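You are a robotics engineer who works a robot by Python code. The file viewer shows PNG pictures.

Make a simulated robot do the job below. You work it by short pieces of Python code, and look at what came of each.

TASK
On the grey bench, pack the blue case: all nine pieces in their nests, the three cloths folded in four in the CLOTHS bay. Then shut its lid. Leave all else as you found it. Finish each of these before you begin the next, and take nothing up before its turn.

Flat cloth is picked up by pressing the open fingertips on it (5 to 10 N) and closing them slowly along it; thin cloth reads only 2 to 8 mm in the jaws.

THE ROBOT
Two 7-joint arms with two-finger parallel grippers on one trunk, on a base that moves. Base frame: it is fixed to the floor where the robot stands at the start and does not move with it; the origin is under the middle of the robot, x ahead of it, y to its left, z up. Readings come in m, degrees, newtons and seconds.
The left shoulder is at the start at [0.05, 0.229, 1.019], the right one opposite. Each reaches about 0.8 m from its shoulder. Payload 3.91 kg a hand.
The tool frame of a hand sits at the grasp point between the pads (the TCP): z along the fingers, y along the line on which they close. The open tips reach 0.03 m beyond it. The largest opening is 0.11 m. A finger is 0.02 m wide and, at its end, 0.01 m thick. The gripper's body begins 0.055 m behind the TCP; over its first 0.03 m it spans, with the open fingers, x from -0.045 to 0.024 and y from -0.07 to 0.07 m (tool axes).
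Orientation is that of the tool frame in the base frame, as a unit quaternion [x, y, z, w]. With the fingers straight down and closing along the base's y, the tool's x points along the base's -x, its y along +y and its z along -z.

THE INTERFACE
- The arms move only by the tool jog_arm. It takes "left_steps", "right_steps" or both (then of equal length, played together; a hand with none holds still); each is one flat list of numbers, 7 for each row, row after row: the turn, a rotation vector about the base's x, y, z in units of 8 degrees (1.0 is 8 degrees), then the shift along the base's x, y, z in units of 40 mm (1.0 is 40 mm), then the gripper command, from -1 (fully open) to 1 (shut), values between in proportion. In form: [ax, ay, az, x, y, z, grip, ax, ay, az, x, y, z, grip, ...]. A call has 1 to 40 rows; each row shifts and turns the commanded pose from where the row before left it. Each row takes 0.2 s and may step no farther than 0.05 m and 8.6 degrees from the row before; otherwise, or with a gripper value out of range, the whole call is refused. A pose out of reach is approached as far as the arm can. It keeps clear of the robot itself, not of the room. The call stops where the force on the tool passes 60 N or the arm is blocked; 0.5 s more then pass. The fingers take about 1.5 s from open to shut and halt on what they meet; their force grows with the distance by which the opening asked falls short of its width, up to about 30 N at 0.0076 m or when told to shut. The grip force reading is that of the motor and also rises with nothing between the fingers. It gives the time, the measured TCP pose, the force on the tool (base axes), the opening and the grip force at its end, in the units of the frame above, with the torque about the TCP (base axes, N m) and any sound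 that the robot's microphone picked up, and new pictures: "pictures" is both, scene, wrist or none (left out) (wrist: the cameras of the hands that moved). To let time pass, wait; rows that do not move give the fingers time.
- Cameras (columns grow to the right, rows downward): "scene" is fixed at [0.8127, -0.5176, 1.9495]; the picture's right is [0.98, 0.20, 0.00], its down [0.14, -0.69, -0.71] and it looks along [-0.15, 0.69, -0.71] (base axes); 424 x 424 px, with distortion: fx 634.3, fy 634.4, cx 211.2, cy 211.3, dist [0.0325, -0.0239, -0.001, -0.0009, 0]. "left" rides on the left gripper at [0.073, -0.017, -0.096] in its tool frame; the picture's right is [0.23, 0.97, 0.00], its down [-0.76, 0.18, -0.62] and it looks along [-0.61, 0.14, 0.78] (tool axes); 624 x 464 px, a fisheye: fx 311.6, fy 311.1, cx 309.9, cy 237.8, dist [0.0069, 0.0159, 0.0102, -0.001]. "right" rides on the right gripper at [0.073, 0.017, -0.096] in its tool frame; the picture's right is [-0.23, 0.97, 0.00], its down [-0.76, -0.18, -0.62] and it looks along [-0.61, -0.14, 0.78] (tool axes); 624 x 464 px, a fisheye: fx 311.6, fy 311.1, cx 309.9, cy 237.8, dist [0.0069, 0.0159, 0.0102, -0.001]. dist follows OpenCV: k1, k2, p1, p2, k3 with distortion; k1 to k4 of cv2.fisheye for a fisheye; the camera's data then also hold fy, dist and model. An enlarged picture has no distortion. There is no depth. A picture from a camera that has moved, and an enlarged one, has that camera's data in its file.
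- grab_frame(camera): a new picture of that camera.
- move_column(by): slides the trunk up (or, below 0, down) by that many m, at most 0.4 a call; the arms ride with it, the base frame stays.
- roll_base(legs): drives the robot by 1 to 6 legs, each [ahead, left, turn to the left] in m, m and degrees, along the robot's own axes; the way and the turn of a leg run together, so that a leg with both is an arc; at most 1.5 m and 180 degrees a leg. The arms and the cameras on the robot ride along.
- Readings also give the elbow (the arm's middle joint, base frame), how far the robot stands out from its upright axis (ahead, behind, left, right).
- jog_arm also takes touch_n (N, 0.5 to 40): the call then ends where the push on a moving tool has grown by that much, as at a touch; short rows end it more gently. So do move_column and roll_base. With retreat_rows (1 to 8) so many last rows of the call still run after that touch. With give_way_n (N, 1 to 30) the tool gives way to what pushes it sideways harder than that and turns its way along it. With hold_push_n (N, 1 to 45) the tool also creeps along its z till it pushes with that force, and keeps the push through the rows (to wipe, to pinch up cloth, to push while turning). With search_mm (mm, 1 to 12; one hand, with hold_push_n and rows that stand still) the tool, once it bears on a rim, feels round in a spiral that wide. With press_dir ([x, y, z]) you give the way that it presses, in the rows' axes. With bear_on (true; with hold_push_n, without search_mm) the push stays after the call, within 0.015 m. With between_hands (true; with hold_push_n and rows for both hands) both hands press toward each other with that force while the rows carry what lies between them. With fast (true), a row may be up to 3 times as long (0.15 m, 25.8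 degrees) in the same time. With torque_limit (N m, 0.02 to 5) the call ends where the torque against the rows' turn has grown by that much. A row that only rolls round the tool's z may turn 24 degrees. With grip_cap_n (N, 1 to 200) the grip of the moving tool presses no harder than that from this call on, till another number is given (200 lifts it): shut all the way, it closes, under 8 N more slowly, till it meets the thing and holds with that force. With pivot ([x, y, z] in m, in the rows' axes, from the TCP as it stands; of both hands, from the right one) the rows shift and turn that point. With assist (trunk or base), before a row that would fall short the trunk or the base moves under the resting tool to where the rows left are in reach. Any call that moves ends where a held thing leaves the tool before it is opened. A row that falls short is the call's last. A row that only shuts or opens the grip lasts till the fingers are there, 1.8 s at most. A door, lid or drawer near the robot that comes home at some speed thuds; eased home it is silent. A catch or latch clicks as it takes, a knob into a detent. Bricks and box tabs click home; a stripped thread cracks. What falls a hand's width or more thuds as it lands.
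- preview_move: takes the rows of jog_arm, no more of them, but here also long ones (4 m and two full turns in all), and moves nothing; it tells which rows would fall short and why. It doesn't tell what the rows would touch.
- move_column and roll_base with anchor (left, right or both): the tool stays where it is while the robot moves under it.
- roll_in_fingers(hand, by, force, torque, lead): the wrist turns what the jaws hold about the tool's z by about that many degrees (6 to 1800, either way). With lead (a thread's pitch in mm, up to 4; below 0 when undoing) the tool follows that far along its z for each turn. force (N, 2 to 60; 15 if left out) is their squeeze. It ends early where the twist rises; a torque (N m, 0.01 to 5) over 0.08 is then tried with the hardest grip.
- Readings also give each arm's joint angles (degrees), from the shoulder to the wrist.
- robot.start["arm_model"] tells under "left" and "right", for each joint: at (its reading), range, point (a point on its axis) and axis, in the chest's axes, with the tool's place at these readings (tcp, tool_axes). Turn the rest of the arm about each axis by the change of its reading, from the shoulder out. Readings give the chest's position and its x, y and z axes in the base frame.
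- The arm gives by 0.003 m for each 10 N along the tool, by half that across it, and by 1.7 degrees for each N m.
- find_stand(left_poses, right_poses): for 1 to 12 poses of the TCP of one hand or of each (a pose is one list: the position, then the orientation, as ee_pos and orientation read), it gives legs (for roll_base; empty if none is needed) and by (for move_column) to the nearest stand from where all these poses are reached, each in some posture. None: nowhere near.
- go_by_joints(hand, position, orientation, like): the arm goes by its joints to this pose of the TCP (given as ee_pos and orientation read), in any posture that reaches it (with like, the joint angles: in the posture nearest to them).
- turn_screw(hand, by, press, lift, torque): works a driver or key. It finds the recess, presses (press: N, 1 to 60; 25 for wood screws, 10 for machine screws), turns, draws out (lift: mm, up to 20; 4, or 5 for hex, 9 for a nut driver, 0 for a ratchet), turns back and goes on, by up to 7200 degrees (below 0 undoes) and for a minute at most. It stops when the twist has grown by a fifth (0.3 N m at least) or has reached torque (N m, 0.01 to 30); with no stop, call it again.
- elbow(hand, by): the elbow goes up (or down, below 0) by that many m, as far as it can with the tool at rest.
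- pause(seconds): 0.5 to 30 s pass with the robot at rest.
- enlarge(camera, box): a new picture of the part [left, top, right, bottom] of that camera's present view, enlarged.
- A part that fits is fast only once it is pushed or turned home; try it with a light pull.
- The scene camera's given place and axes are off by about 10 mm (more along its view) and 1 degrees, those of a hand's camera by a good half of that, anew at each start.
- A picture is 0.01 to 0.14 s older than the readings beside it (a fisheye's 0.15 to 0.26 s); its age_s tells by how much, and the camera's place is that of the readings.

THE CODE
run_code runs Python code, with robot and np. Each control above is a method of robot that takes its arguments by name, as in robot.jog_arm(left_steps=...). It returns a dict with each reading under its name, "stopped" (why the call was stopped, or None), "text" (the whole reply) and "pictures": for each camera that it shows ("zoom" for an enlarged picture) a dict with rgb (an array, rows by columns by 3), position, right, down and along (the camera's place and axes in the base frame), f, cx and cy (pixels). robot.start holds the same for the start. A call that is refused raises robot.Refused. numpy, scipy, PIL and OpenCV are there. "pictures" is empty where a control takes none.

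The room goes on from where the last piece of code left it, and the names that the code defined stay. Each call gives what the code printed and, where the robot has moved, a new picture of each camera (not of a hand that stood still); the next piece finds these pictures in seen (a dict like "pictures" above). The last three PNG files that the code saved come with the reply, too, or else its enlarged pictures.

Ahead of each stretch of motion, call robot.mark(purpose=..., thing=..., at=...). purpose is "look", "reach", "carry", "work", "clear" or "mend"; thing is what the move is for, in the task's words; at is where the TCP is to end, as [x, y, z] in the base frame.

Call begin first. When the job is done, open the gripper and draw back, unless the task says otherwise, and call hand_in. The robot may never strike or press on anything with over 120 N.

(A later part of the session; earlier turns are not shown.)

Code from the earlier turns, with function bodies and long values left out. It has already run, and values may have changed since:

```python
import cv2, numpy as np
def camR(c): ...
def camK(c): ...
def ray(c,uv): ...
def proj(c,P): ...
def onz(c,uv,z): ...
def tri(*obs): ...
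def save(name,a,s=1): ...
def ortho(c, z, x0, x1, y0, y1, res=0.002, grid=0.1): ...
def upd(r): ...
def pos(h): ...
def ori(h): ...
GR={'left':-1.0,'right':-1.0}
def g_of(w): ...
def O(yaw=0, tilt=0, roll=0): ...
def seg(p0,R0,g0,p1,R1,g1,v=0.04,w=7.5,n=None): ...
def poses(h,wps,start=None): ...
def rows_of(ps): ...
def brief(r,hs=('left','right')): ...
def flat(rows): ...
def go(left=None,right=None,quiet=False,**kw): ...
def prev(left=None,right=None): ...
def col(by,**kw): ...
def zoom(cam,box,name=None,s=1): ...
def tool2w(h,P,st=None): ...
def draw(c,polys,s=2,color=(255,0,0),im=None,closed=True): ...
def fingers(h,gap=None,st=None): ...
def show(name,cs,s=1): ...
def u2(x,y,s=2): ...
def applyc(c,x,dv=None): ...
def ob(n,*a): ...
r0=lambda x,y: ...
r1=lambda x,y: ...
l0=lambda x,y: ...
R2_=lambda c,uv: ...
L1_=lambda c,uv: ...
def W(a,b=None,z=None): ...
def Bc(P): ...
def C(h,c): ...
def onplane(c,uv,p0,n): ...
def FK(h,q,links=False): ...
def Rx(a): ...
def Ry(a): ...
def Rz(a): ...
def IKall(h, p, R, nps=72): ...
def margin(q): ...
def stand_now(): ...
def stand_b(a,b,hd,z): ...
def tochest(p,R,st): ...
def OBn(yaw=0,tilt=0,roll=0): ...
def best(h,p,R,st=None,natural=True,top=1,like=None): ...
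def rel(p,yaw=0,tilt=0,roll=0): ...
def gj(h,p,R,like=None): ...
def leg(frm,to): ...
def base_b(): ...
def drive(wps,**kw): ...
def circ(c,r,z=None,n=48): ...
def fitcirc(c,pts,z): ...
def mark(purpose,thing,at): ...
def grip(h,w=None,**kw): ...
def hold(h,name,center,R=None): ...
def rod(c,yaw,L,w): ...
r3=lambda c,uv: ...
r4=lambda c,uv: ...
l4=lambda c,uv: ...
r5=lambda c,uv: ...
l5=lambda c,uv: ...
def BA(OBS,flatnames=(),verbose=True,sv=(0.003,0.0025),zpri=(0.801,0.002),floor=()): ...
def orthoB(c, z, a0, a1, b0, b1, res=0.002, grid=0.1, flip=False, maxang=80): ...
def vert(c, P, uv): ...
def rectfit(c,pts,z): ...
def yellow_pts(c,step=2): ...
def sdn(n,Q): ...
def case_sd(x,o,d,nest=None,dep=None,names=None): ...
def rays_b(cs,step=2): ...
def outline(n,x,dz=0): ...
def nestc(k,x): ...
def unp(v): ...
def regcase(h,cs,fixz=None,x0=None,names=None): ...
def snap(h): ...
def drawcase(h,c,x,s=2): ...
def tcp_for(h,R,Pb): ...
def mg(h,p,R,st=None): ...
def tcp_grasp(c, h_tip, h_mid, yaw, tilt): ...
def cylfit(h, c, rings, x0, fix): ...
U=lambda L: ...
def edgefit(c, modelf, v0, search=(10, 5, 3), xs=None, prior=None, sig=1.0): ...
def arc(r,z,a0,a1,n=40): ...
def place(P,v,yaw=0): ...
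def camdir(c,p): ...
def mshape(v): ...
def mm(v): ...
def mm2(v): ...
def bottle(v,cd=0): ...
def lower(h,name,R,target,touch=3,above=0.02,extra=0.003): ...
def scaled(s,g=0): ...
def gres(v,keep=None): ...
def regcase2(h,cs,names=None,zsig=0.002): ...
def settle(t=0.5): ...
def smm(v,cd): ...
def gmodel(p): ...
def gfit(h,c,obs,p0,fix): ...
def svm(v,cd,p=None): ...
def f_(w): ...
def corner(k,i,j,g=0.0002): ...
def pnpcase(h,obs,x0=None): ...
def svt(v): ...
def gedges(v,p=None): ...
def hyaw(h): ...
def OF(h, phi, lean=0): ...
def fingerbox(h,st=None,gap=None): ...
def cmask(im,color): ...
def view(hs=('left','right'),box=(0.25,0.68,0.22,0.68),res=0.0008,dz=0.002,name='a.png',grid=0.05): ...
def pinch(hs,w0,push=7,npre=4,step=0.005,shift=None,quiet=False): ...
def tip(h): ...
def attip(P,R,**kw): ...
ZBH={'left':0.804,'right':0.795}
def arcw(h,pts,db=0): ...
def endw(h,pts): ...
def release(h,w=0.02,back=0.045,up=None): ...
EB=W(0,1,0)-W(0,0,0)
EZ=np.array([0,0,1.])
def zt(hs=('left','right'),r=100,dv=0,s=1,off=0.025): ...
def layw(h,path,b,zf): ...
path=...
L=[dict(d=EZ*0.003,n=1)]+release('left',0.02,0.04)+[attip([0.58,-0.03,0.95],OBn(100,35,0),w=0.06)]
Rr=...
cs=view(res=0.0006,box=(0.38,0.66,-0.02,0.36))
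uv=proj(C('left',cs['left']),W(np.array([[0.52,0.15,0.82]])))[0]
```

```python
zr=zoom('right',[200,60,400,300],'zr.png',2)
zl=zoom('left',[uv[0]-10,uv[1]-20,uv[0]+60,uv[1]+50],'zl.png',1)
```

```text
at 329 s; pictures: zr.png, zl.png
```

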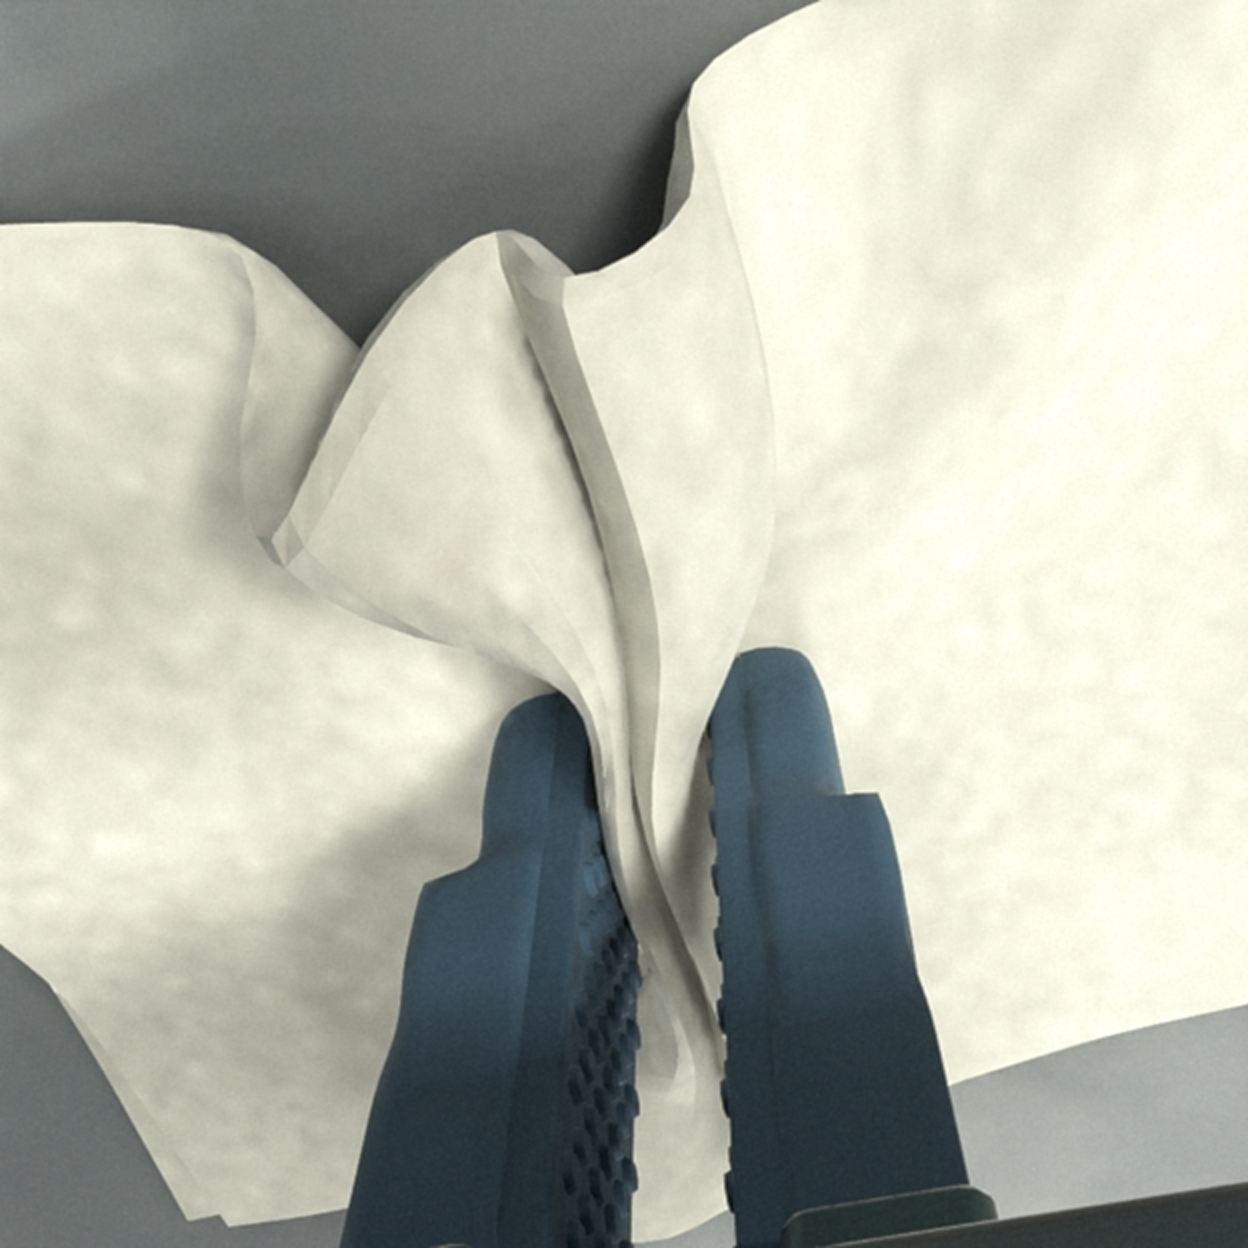

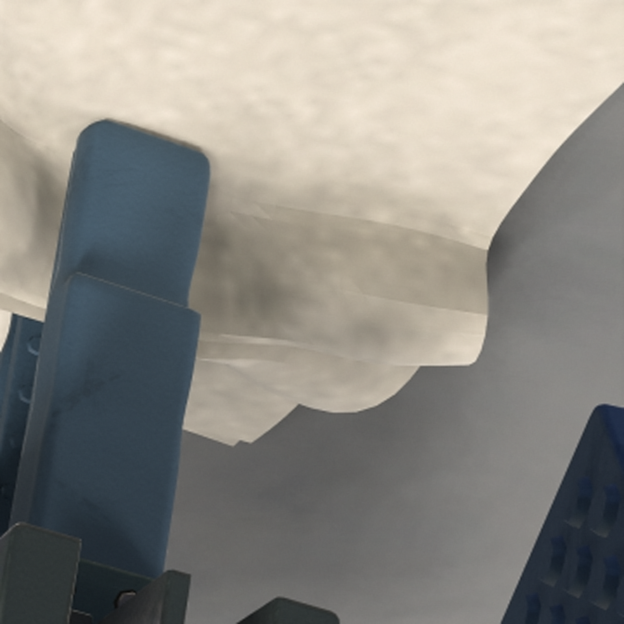

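```python
mark('mend','white cloth',W(0.521,0.145,0.829))
ws=[0.012,0.018,0.024,0.030,0.036,0.042,0.048,0.054,0.054]
rv=(OBn(180,0,-2)*OBn(180).inv()).as_rotvec(); rv=np.degrees(rv)/8
rows=[];wp=0.009
for i,w in enumerate(ws):
    rows.append([*(rv/4*(1 if i<4 else 0)),*(-EB*(w-wp)/2/0.04),g_of(w)]);wp=w
r=upd(robot.jog_arm(right_steps=flat(rows),hold_push_n=7));GR['right']=g_of(0.054);brief(r,('right',));print(tip('right'))
cs=view(res=0.0006,box=(0.38,0.66,-0.02,0.36))
zr=zoom('right',[190,60,430,300],'zr.png',1)
```

```text
t 330.7 stopped: None
  right p [1.0699, -0.4207, 0.8282] q [0.996, -0.086, -0.002, -0.013] F [0.6, 1.7, 7.2] T [-0.18, -0.02, 0.02] gap 0.0538 gf 0.0 
     j [63.6, 6.1, -75.7, 78.2, 61.0, -95.9, 67.7] elb [1.245, -0.182, 1.003]
  | right joints allow a turn about the tool's z of: [130.0, -240.0]
  | stops so far: 1
[0.5207 0.1432 0.7982]
at 331 s; pictures: scene, right, a.png, zr.png
```

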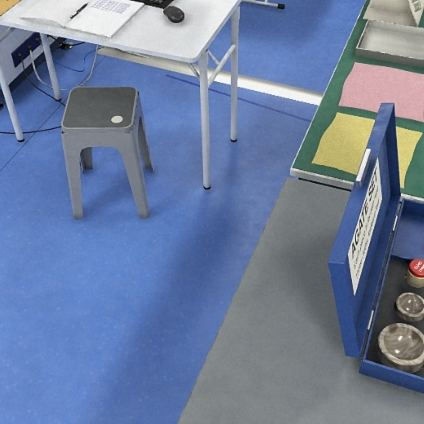

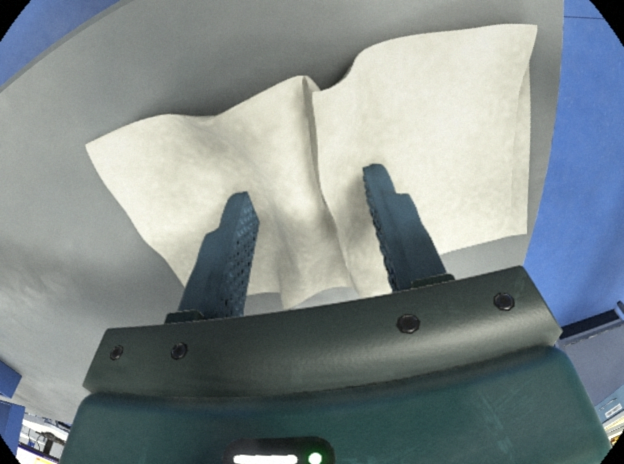

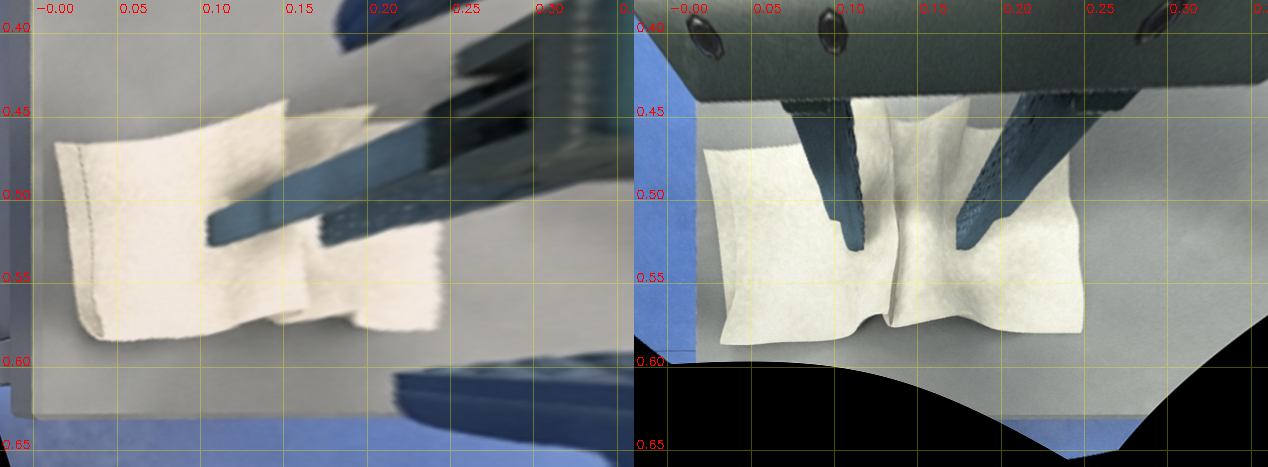

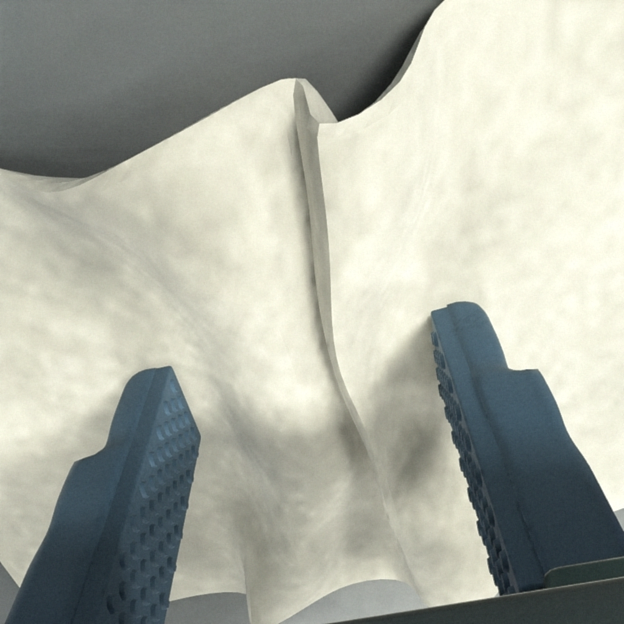

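```python
mark('mend','white cloth',W(0.521,0.138,0.828))
r=go(right=[attip([0.521,0.142,ZBH['right']+0.02],OBn(180),n=2),attip([0.519,0.138,ZBH['right']+0.02],OBn(180),w=0.044,n=1),attip([0.519,0.138,ZBH['right']+0.009],OBn(180),n=2)],quiet=True)
r=pinch(('right',),0.044,push=8,npre=3,step=0.005)
print(tip('right'))
cs=view(res=0.0006,box=(0.38,0.66,-0.02,0.36))
zr=zoom('right',[190,60,430,300],'zr.png',1)
```

```text
t 336.5 stopped: None
  right p [1.067, -0.4263, 0.8287] q [0.996, -0.084, -0.001, 0.002] F [-0.1, -1.3, 7.8] T [-0.03, 0.08, 0.02] gap 0.0036 gf 29.5 
     j [63.1, 5.6, -74.7, 77.3, 61.2, -95.0, 66.6] elb [1.2451, -0.184, 1.0009]
  | right joints allow a turn about the tool's z of: [140.0, -240.0]
  | stops so far: 1
[0.5189 0.1363 0.7987]
at 337 s; pictures: scene, right, a.png, zr.png
```

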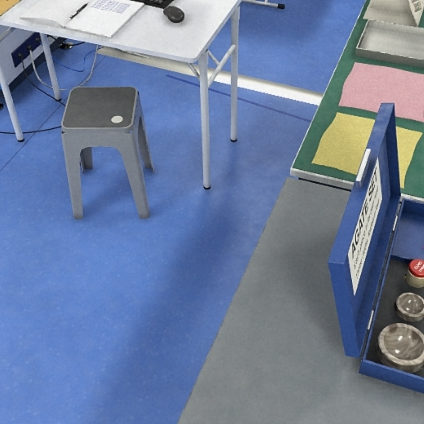

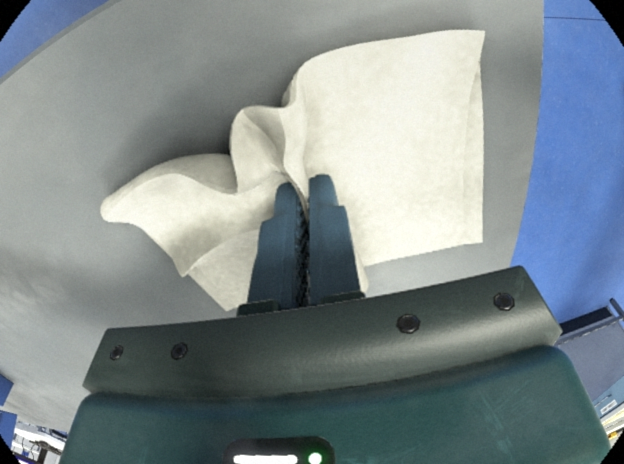

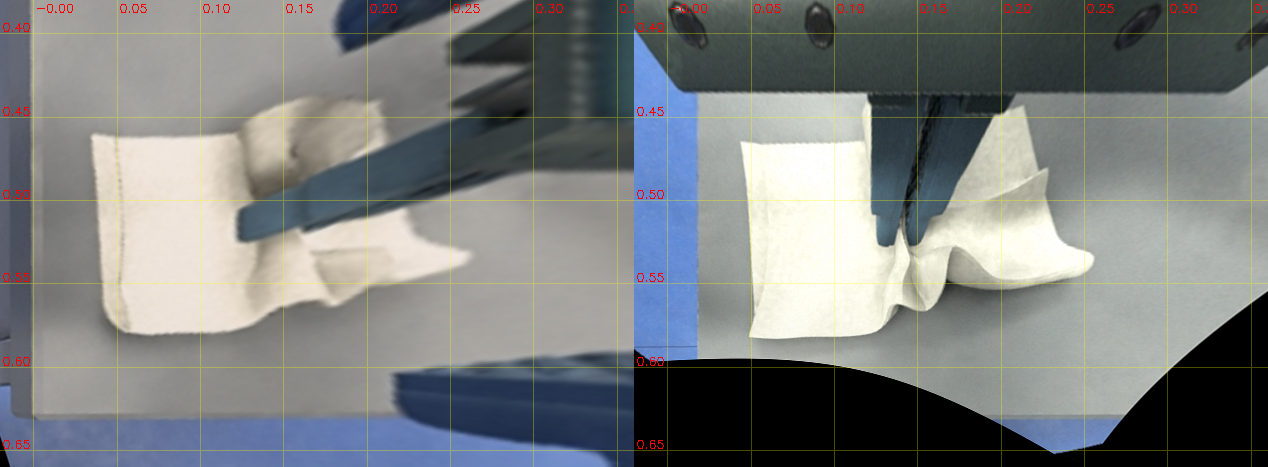

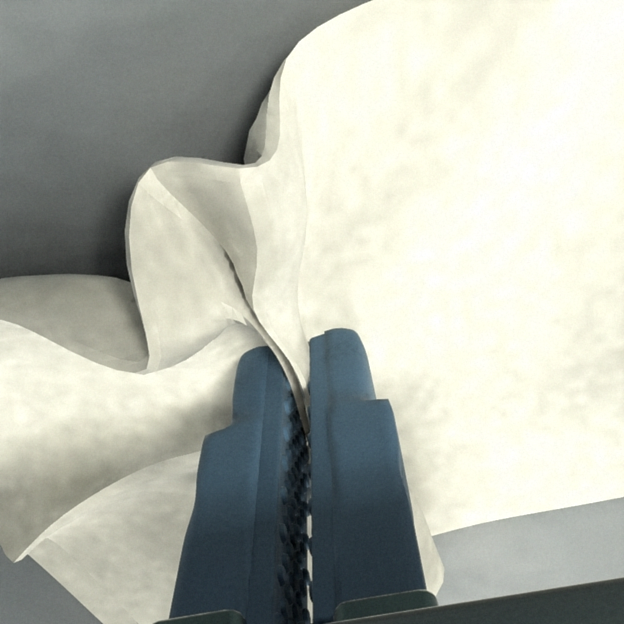

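```python
mark('carry','white cloth',W(0.519,0.17,0.98))
r=go(right=[attip([0.519,0.138,ZBH['right']+0.06],OBn(180),v=0.02),attip([0.519,0.17,ZBH['right']+0.15],OBn(180),v=0.025),dict(n=2)])
zt(('right',),r=130)
pl=snap('left'); uv=proj(C('left',pl),W(np.array([[0.515,0.17,0.91]])))[0]
zl=zoom('left',[uv[0]-90,uv[1]-90,uv[0]+90,uv[1]+90],'zl.png',1)
```

```text
t 338.6 stopped: None
  right p [1.0738, -0.3914, 0.9709] q [0.996, -0.086, 0.002, -0.003] F [0.0, -0.1, 0.1] T [0.02, 0.0, 0.01] gap 0.0036 gf 30.5 
     j [82.0, 12.7, -75.1, 86.8, 81.3, -103.0, 72.1] elb [1.227, -0.1419, 1.0988]
  | right joints allow a turn about the tool's z of: [100.0, -240.0]
  | stops so far: 1
at 340 s; pictures: scene, right, zright.png, zl.png
```

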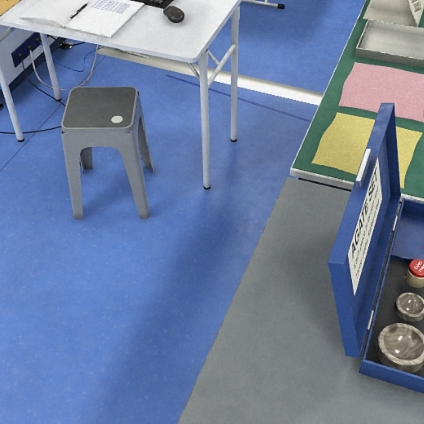

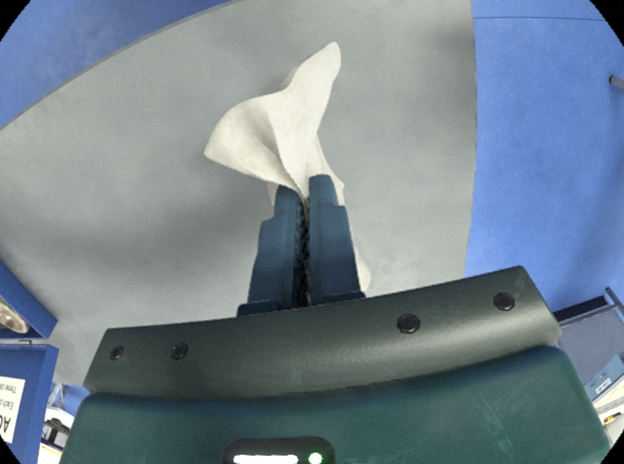

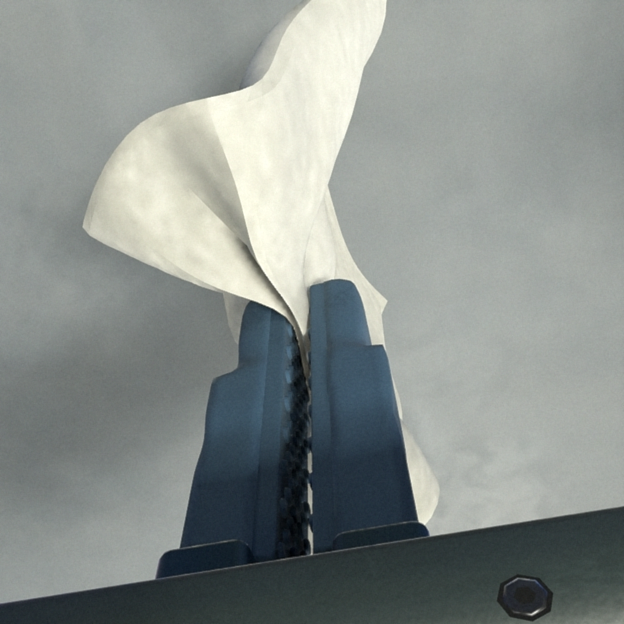

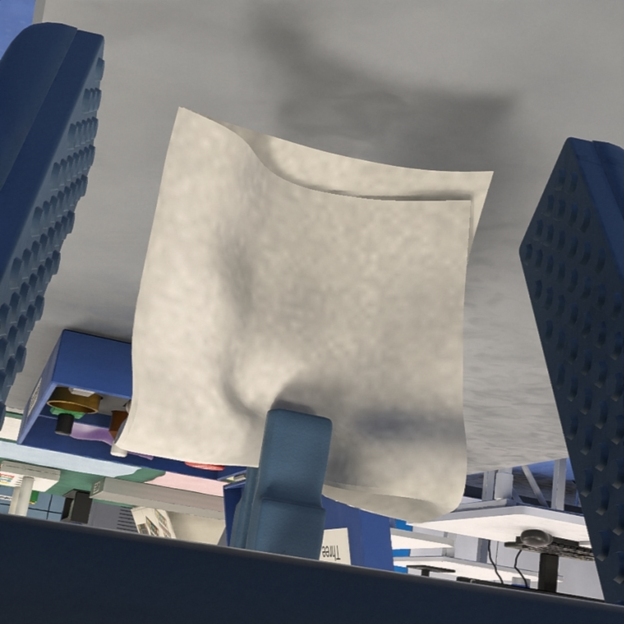

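```python
mark('carry','white cloth',W(0.50,0.22,1.0))
r=go(right=[attip([0.50,0.23,0.97],OF('right',0),wv=7.5),dict(n=2)])
pl=snap('left'); uv=proj(C('left',pl),W(np.array([[0.50,0.21,0.93]])))[0]
zl=zoom('left',[uv[0]-75,uv[1]-75,uv[0]+75,uv[1]+75],'zl.png',2)
```

```text
t 343.5 stopped: None
  right p [1.0641, -0.33, 0.9992] q [0.766, 0.643, -0.003, -0.001] F [0.3, -0.2, 0.2] T [0.02, 0.02, -0.04] gap 0.0036 gf 30.2 
     j [87.4, 21.9, -77.1, 88.6, 87.1, -101.5, -23.8] elb [1.2451, -0.096, 1.129]
  | right joints allow a turn about the tool's z of: [190.0, -140.0]
  | stops so far: 1
at 345 s; pictures: scene, right, zl.png
```

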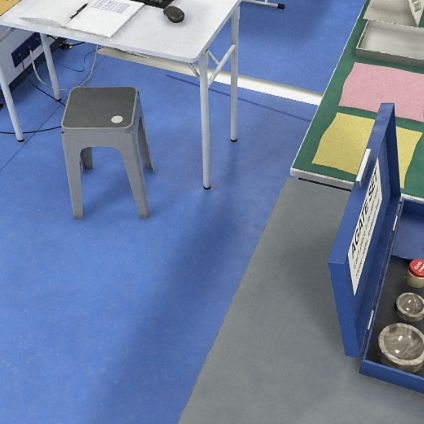

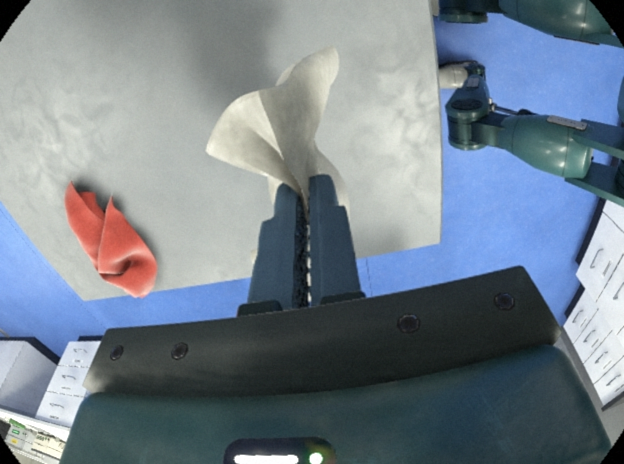

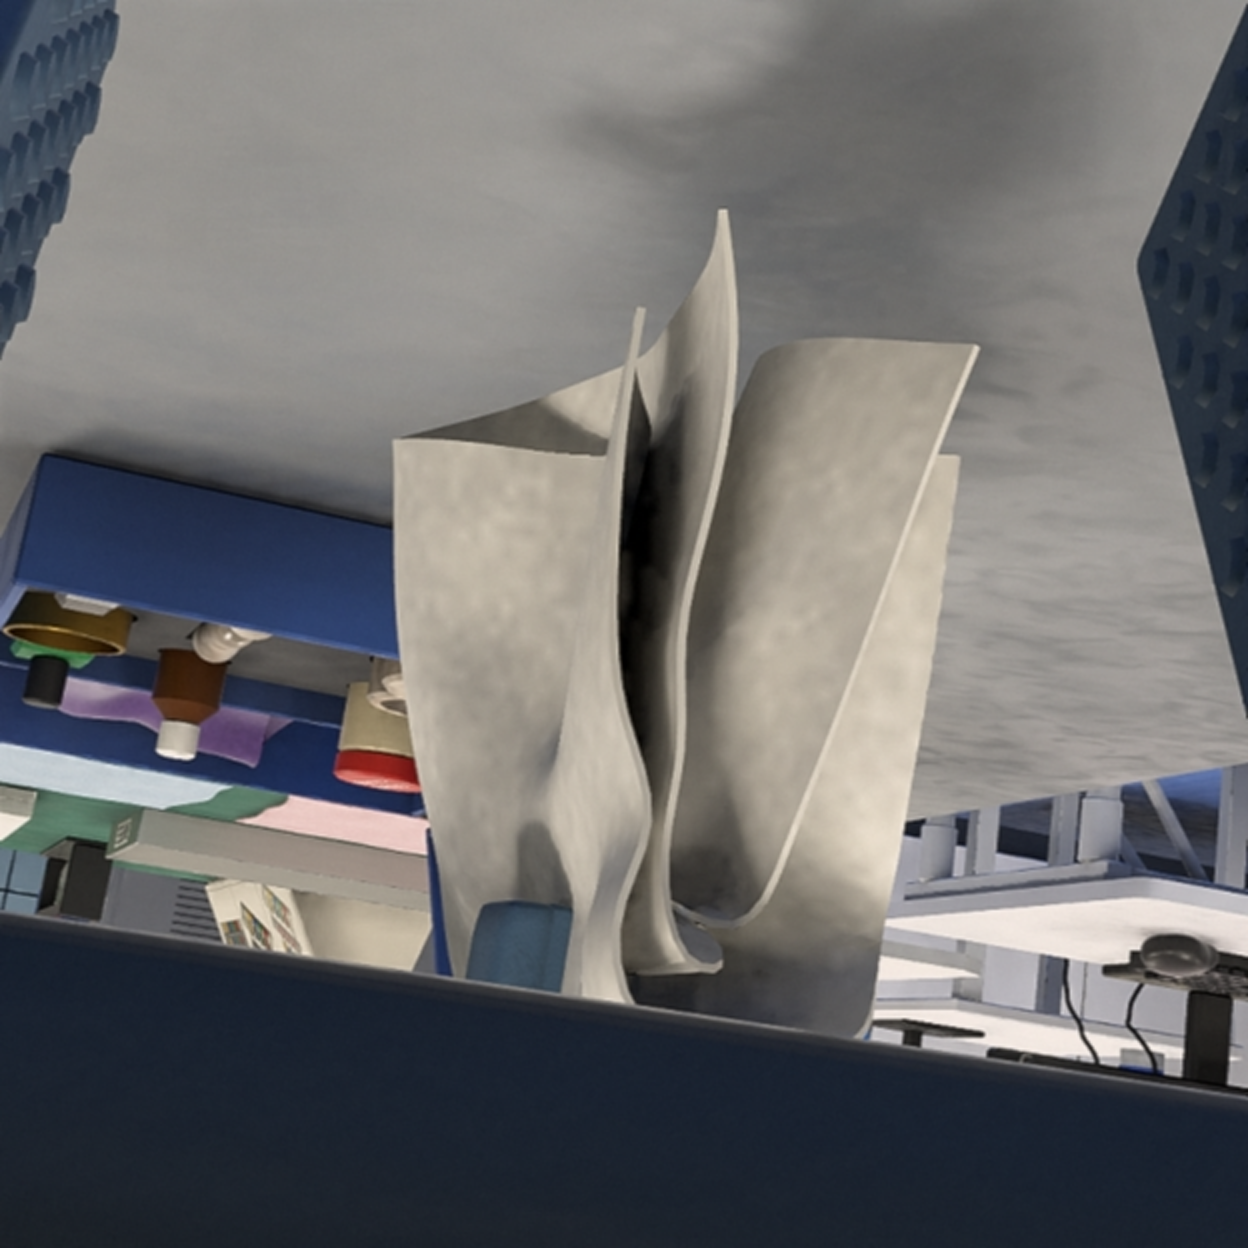

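```python
c=C('left',zl)
mark('carry','white cloth',W(0.41,1.118,1.03))
bb=base_b()[1]
r=go(right=[attip([0.42,bb+0.378,1.005],OF('right',3),v=0.04)],quiet=True)
r=drive([(0.98,0.745,180)])
settle(0.5); print(tip('right'))
pr=snap('right')
show('a.png',[orthoB(C('right',pr),0.845,0.2,0.65,0.9,1.35,0.001,0.05,True),orthoB(C('right',pr),0.815,0.2,0.65,0.9,1.35,0.001,0.05,True)])
zl=zoom('left',[230,190,340,300],'zl.png',1)
```

```text
legs [[0.001, -0.577, -0.1]]
t 353.1 stopped: None
  | stops so far: 1
base(bench) [  0.9855   0.7458 179.7   ] [0.62, 0.3, 0.58, 0.52] [1.6287, 0.0958, 1.1415]
[0.4236 1.13   1.005 ]
at 354 s; pictures: scene, right, left, a.png, zl.png
```

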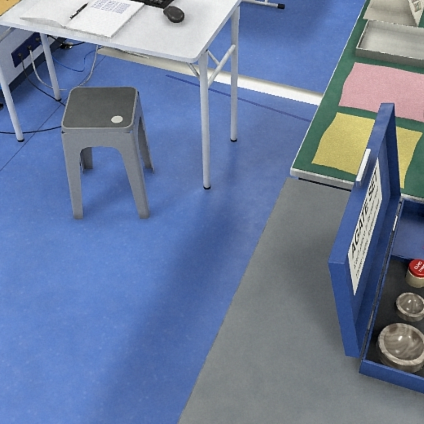

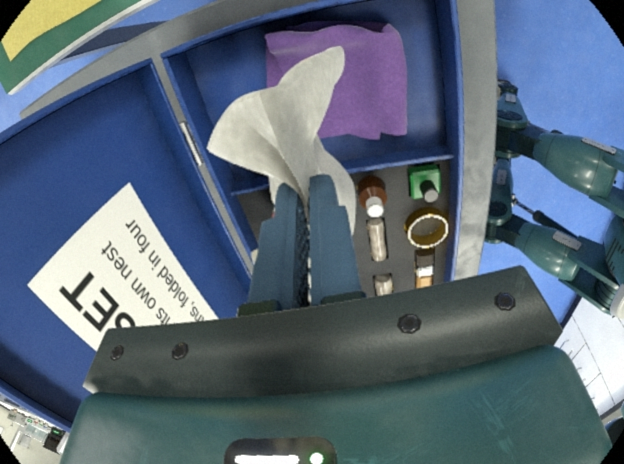

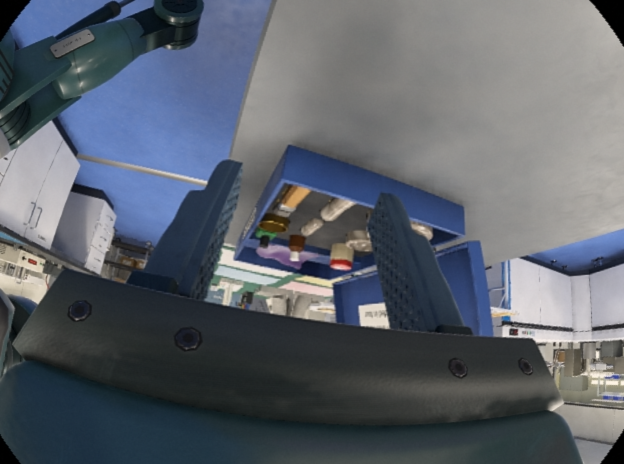

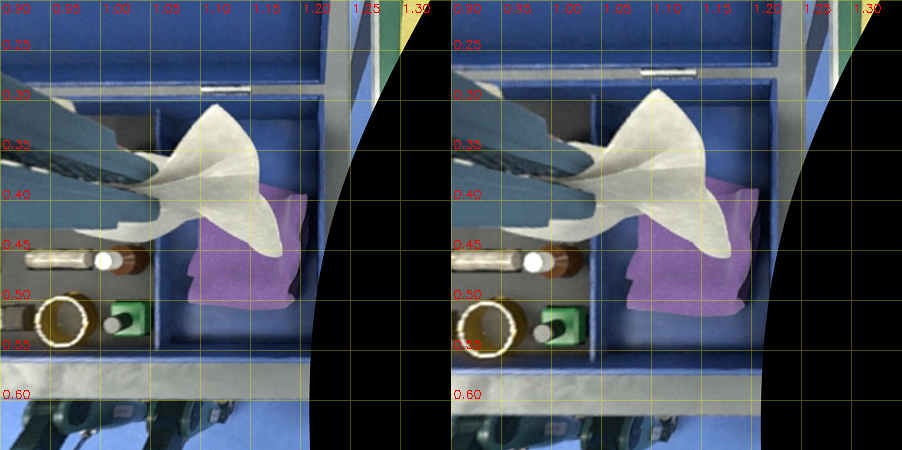

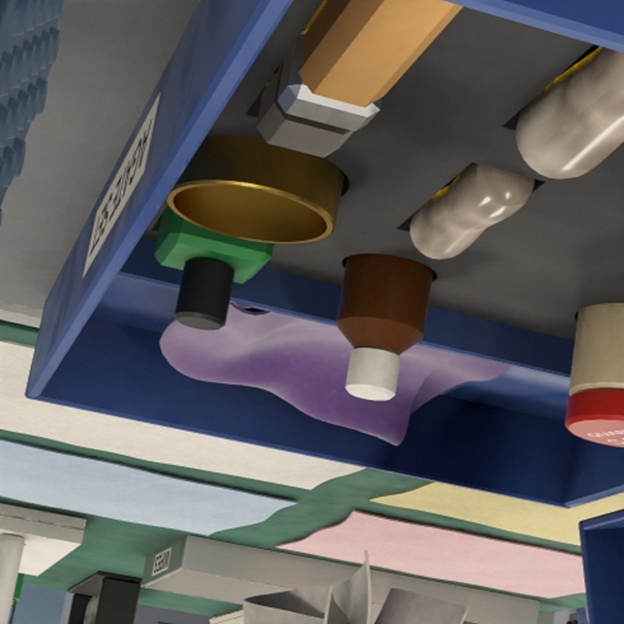

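```python
mark('carry','white cloth',W(0.51,1.123,0.86))
path=[(0.395,0.15,4,2),(0.383,0.125,5,1),(0.385,0.11,8,1),(0.405,0.089,13,2),(0.43,0.067,18,2),(0.455,0.045,23,2),(0.478,0.027,27,2),(0.496,0.016,30,2)]
r=go(right=layw('right',path,1.123,0.818)+[dict(n=1)])
zt(('right',),r=170)
```

```text
t 357.3 stopped: None
  right p [1.2271, 0.5477, 0.8598] q [0.74, 0.622, -0.167, -0.196] F [0.4, -0.2, 0.4] T [0.02, 0.0, -0.01] gap 0.0036 gf 29.6 
     j [62.2, 76.7, -80.3, 110.9, 56.8, -52.7, -45.7] elb [1.591, 0.637, 1.101]
  | right joints allow a turn about the tool's z of: [220.0, -130.0]
  | stops so far: 1
at 357 s; pictures: scene, right, zright.png
```

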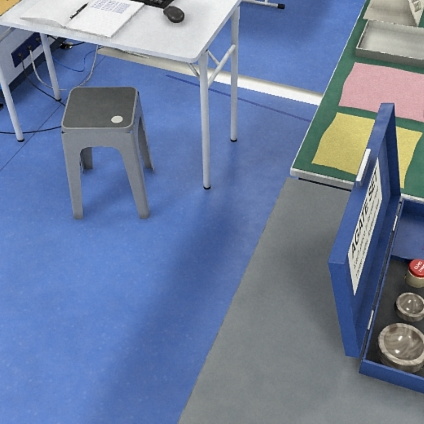

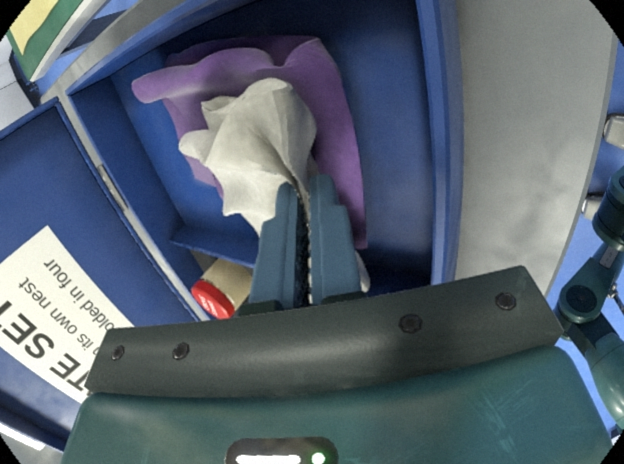

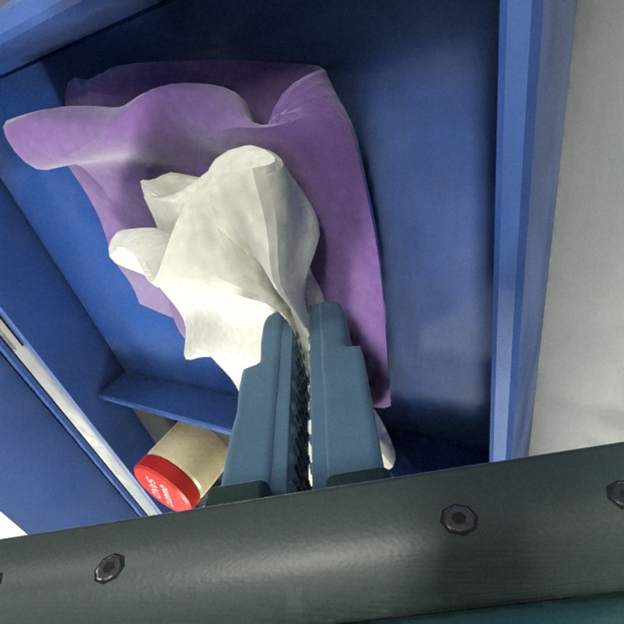

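```python
mark('clear','white cloth',W(0.47,1.12,0.98))
Rr=[dict(w=0.024,d=EZ*0.004,n=2),dict(n=1),attip([0.515,1.123,0.858],OF('right',30),n=2),attip([0.53,1.123,0.89],OF('right',25),n=2),attip([0.47,1.115,0.965],OF('right',5),w=0.06),dict(n=2)]
r=go(right=Rr)
def bayview(z=0.82):
    global pr,zr
    pr=snap('right')
    show('a.png',[orthoB(C('right',pr),z,0.28,0.58,1.0,1.26,0.0005,0.05,True)])
    uv=proj(C('right',pr),W(np.array([[0.45,1.125,z]])))[0]
    zr=zoom('right',[uv[0]-110,max(0,uv[1]-110),uv[0]+110,uv[1]+110],'zr.png',2)
bayview(0.825)
zl=zoom('left',[235,215,335,315],'zl.png',1)
```

```text
t 359.9 stopped: None
  right p [1.188, 0.5464, 0.9959] q [0.764, 0.644, -0.031, -0.034] F [0.4, -0.3, 0.5] T [0.04, 0.03, 0.0] gap 0.0597 gf 0.1 
     j [81.8, 58.6, -70.3, 87.4, 82.8, -97.8, -63.3] elb [1.491, 0.6118, 1.122]
  | right joints allow a turn about the tool's z of: [230.0, -110.0]
  | stops so far: 1
at 360 s; pictures: scene, right, a.png, zr.png, zl.png
```

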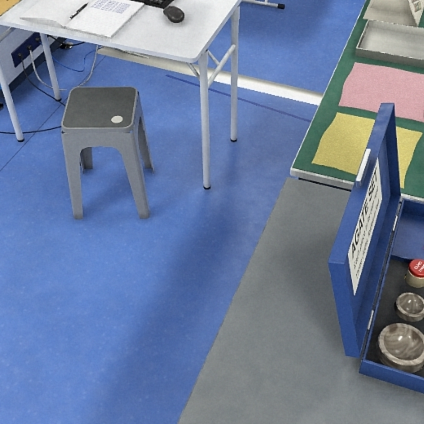

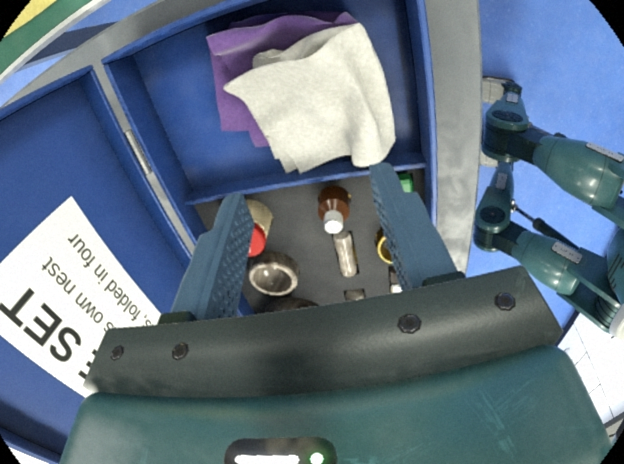

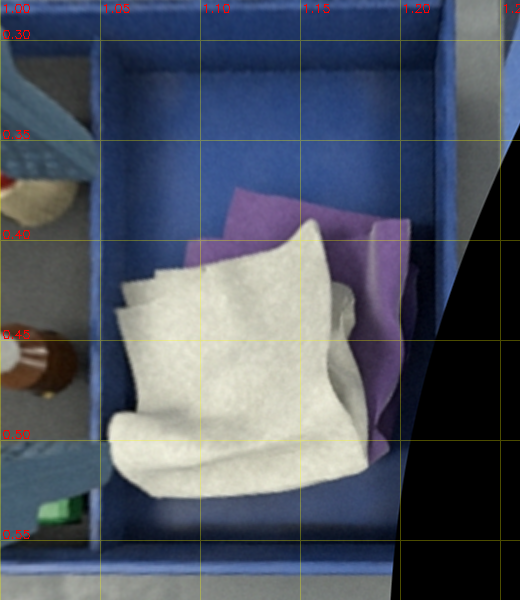

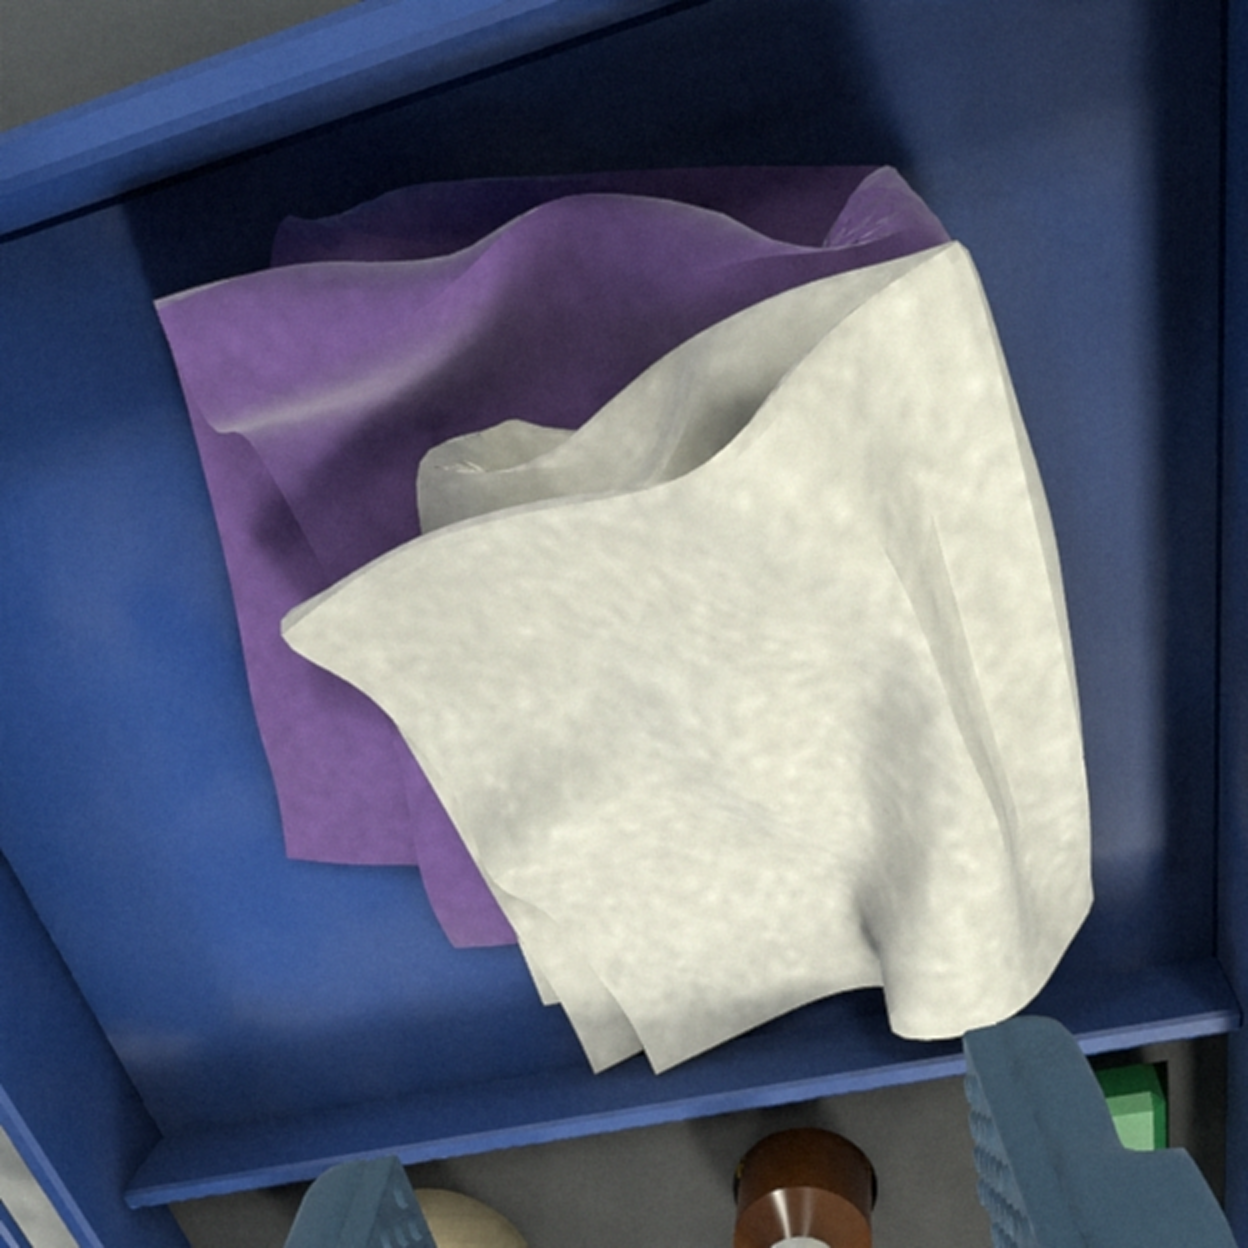

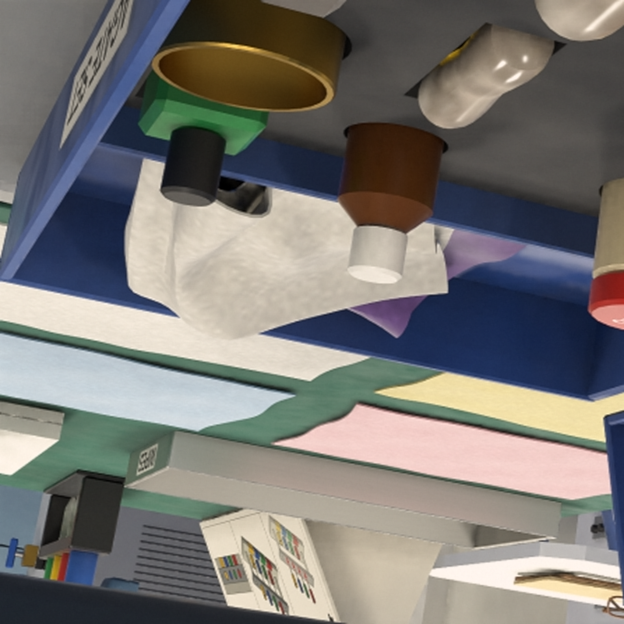

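```python
c=C('left',zl)
def onb(c,uv,b):
    d=ray(c,uv)[0]; o=np.array(c['position']); t=(b-Bc(o)[1])/(d@EB); return Bc(o+t*d)
for n,uv,b in [('white top',(228,338),1.155),('white fold corner',(130,285),1.175),('white ear',(447,292),1.15),('purple ear',(398,336),1.2),('wall corner',(590,398),1.215),('loop',(245,215),1.055),('bottle',(375,272),1.0)]:
    print(n,onb(c,uv,b).round(3))
```

```text
white top [0.47  1.155 0.872]
white fold corner [0.509 1.175 0.855]
white ear [0.384 1.15  0.837]
purple ear [0.387 1.2   0.848]
wall corner [0.289 1.215 0.856]
loop [0.492 1.055 0.847]
bottle [0.458 1.    0.871]
at 360 s; pictures: none, as the robot has not moved
```

```python
mark('work','white cloth',W(0.47,1.158,0.845))
r=go(right=[attip([0.47,1.158,0.885],OF('right',0),w=0.04,v=0.035)],quiet=True)
r=go(right=[attip([0.47,1.158,0.808],OF('right',0),v=0.01)],touch_n=7)
print(tip('right'))
zt(('right',),r=170)
```

```text
t 364.9 stopped: stopped in row 8 (right hand): the force on the tool changed by as much as was asked; the commanded pose now lies on the row's line, as far along as the tool got
  right p [1.1921, 0.5878, 0.8424] q [0.765, 0.643, 0.0, 0.001] F [0.3, -0.4, 3.6] T [0.03, -0.03, 0.0] gap 0.0397 gf 0.2 
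     j [67.8, 56.0, -75.8, 73.8, 79.4, -82.5, -73.3] elb [1.489, 0.6039, 1.0751]
  | right joints allow a turn about the tool's z of: [250.0, -100.0]
  | stops so far: 1
  | stopped in row 8 (right hand): the force on the tool changed by as much as was asked; the commanded pose now lies on the row's line, as far along as the tool got
[0.4697 1.157  0.8124]
at 365 s; pictures: scene, right, zright.png
```

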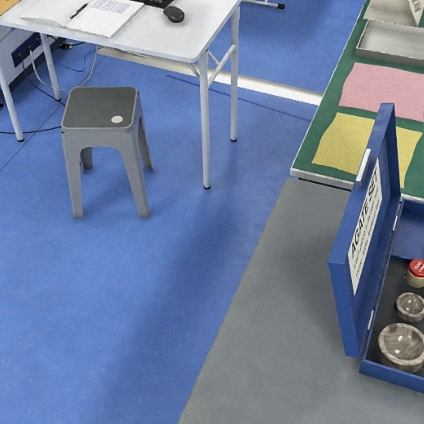

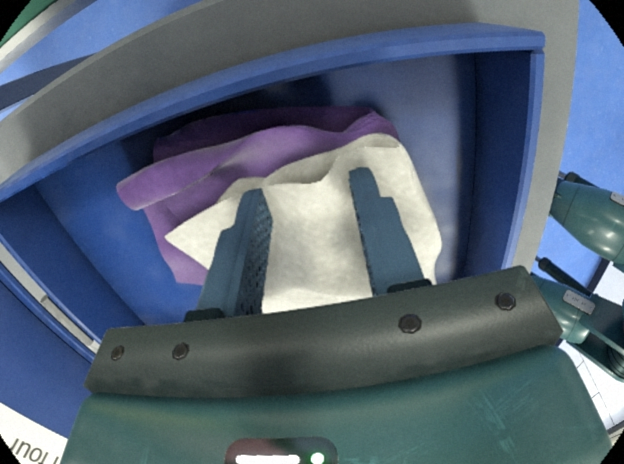

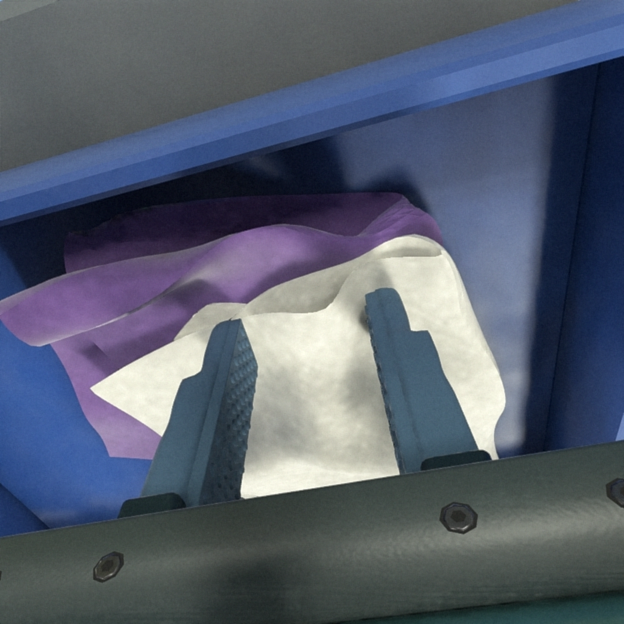

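```python
mark('clear','white cloth',W(0.47,1.115,0.995))
r=go(right=[dict(d=EZ*0.05,v=0.025),attip([0.47,1.115,0.965],OF('right',5),w=0.06),dict(n=2)])
bayview(0.825)
zl=zoom('left',[235,215,335,315],'zl.png',1)
```

```text
t 366.4 stopped: None
  right p [1.1884, 0.5462, 0.994] q [0.765, 0.642, -0.026, -0.033] F [0.2, -0.1, 0.3] T [0.0, 0.01, 0.01] gap 0.0597 gf 0.1 
     j [80.2, 58.4, -69.1, 87.4, 81.9, -98.1, -63.1] elb [1.49, 0.6121, 1.1219]
  | right joints allow a turn about the tool's z of: [230.0, -110.0]
  | stops so far: 1
at 366 s; pictures: scene, right, a.png, zr.png, zl.png
```

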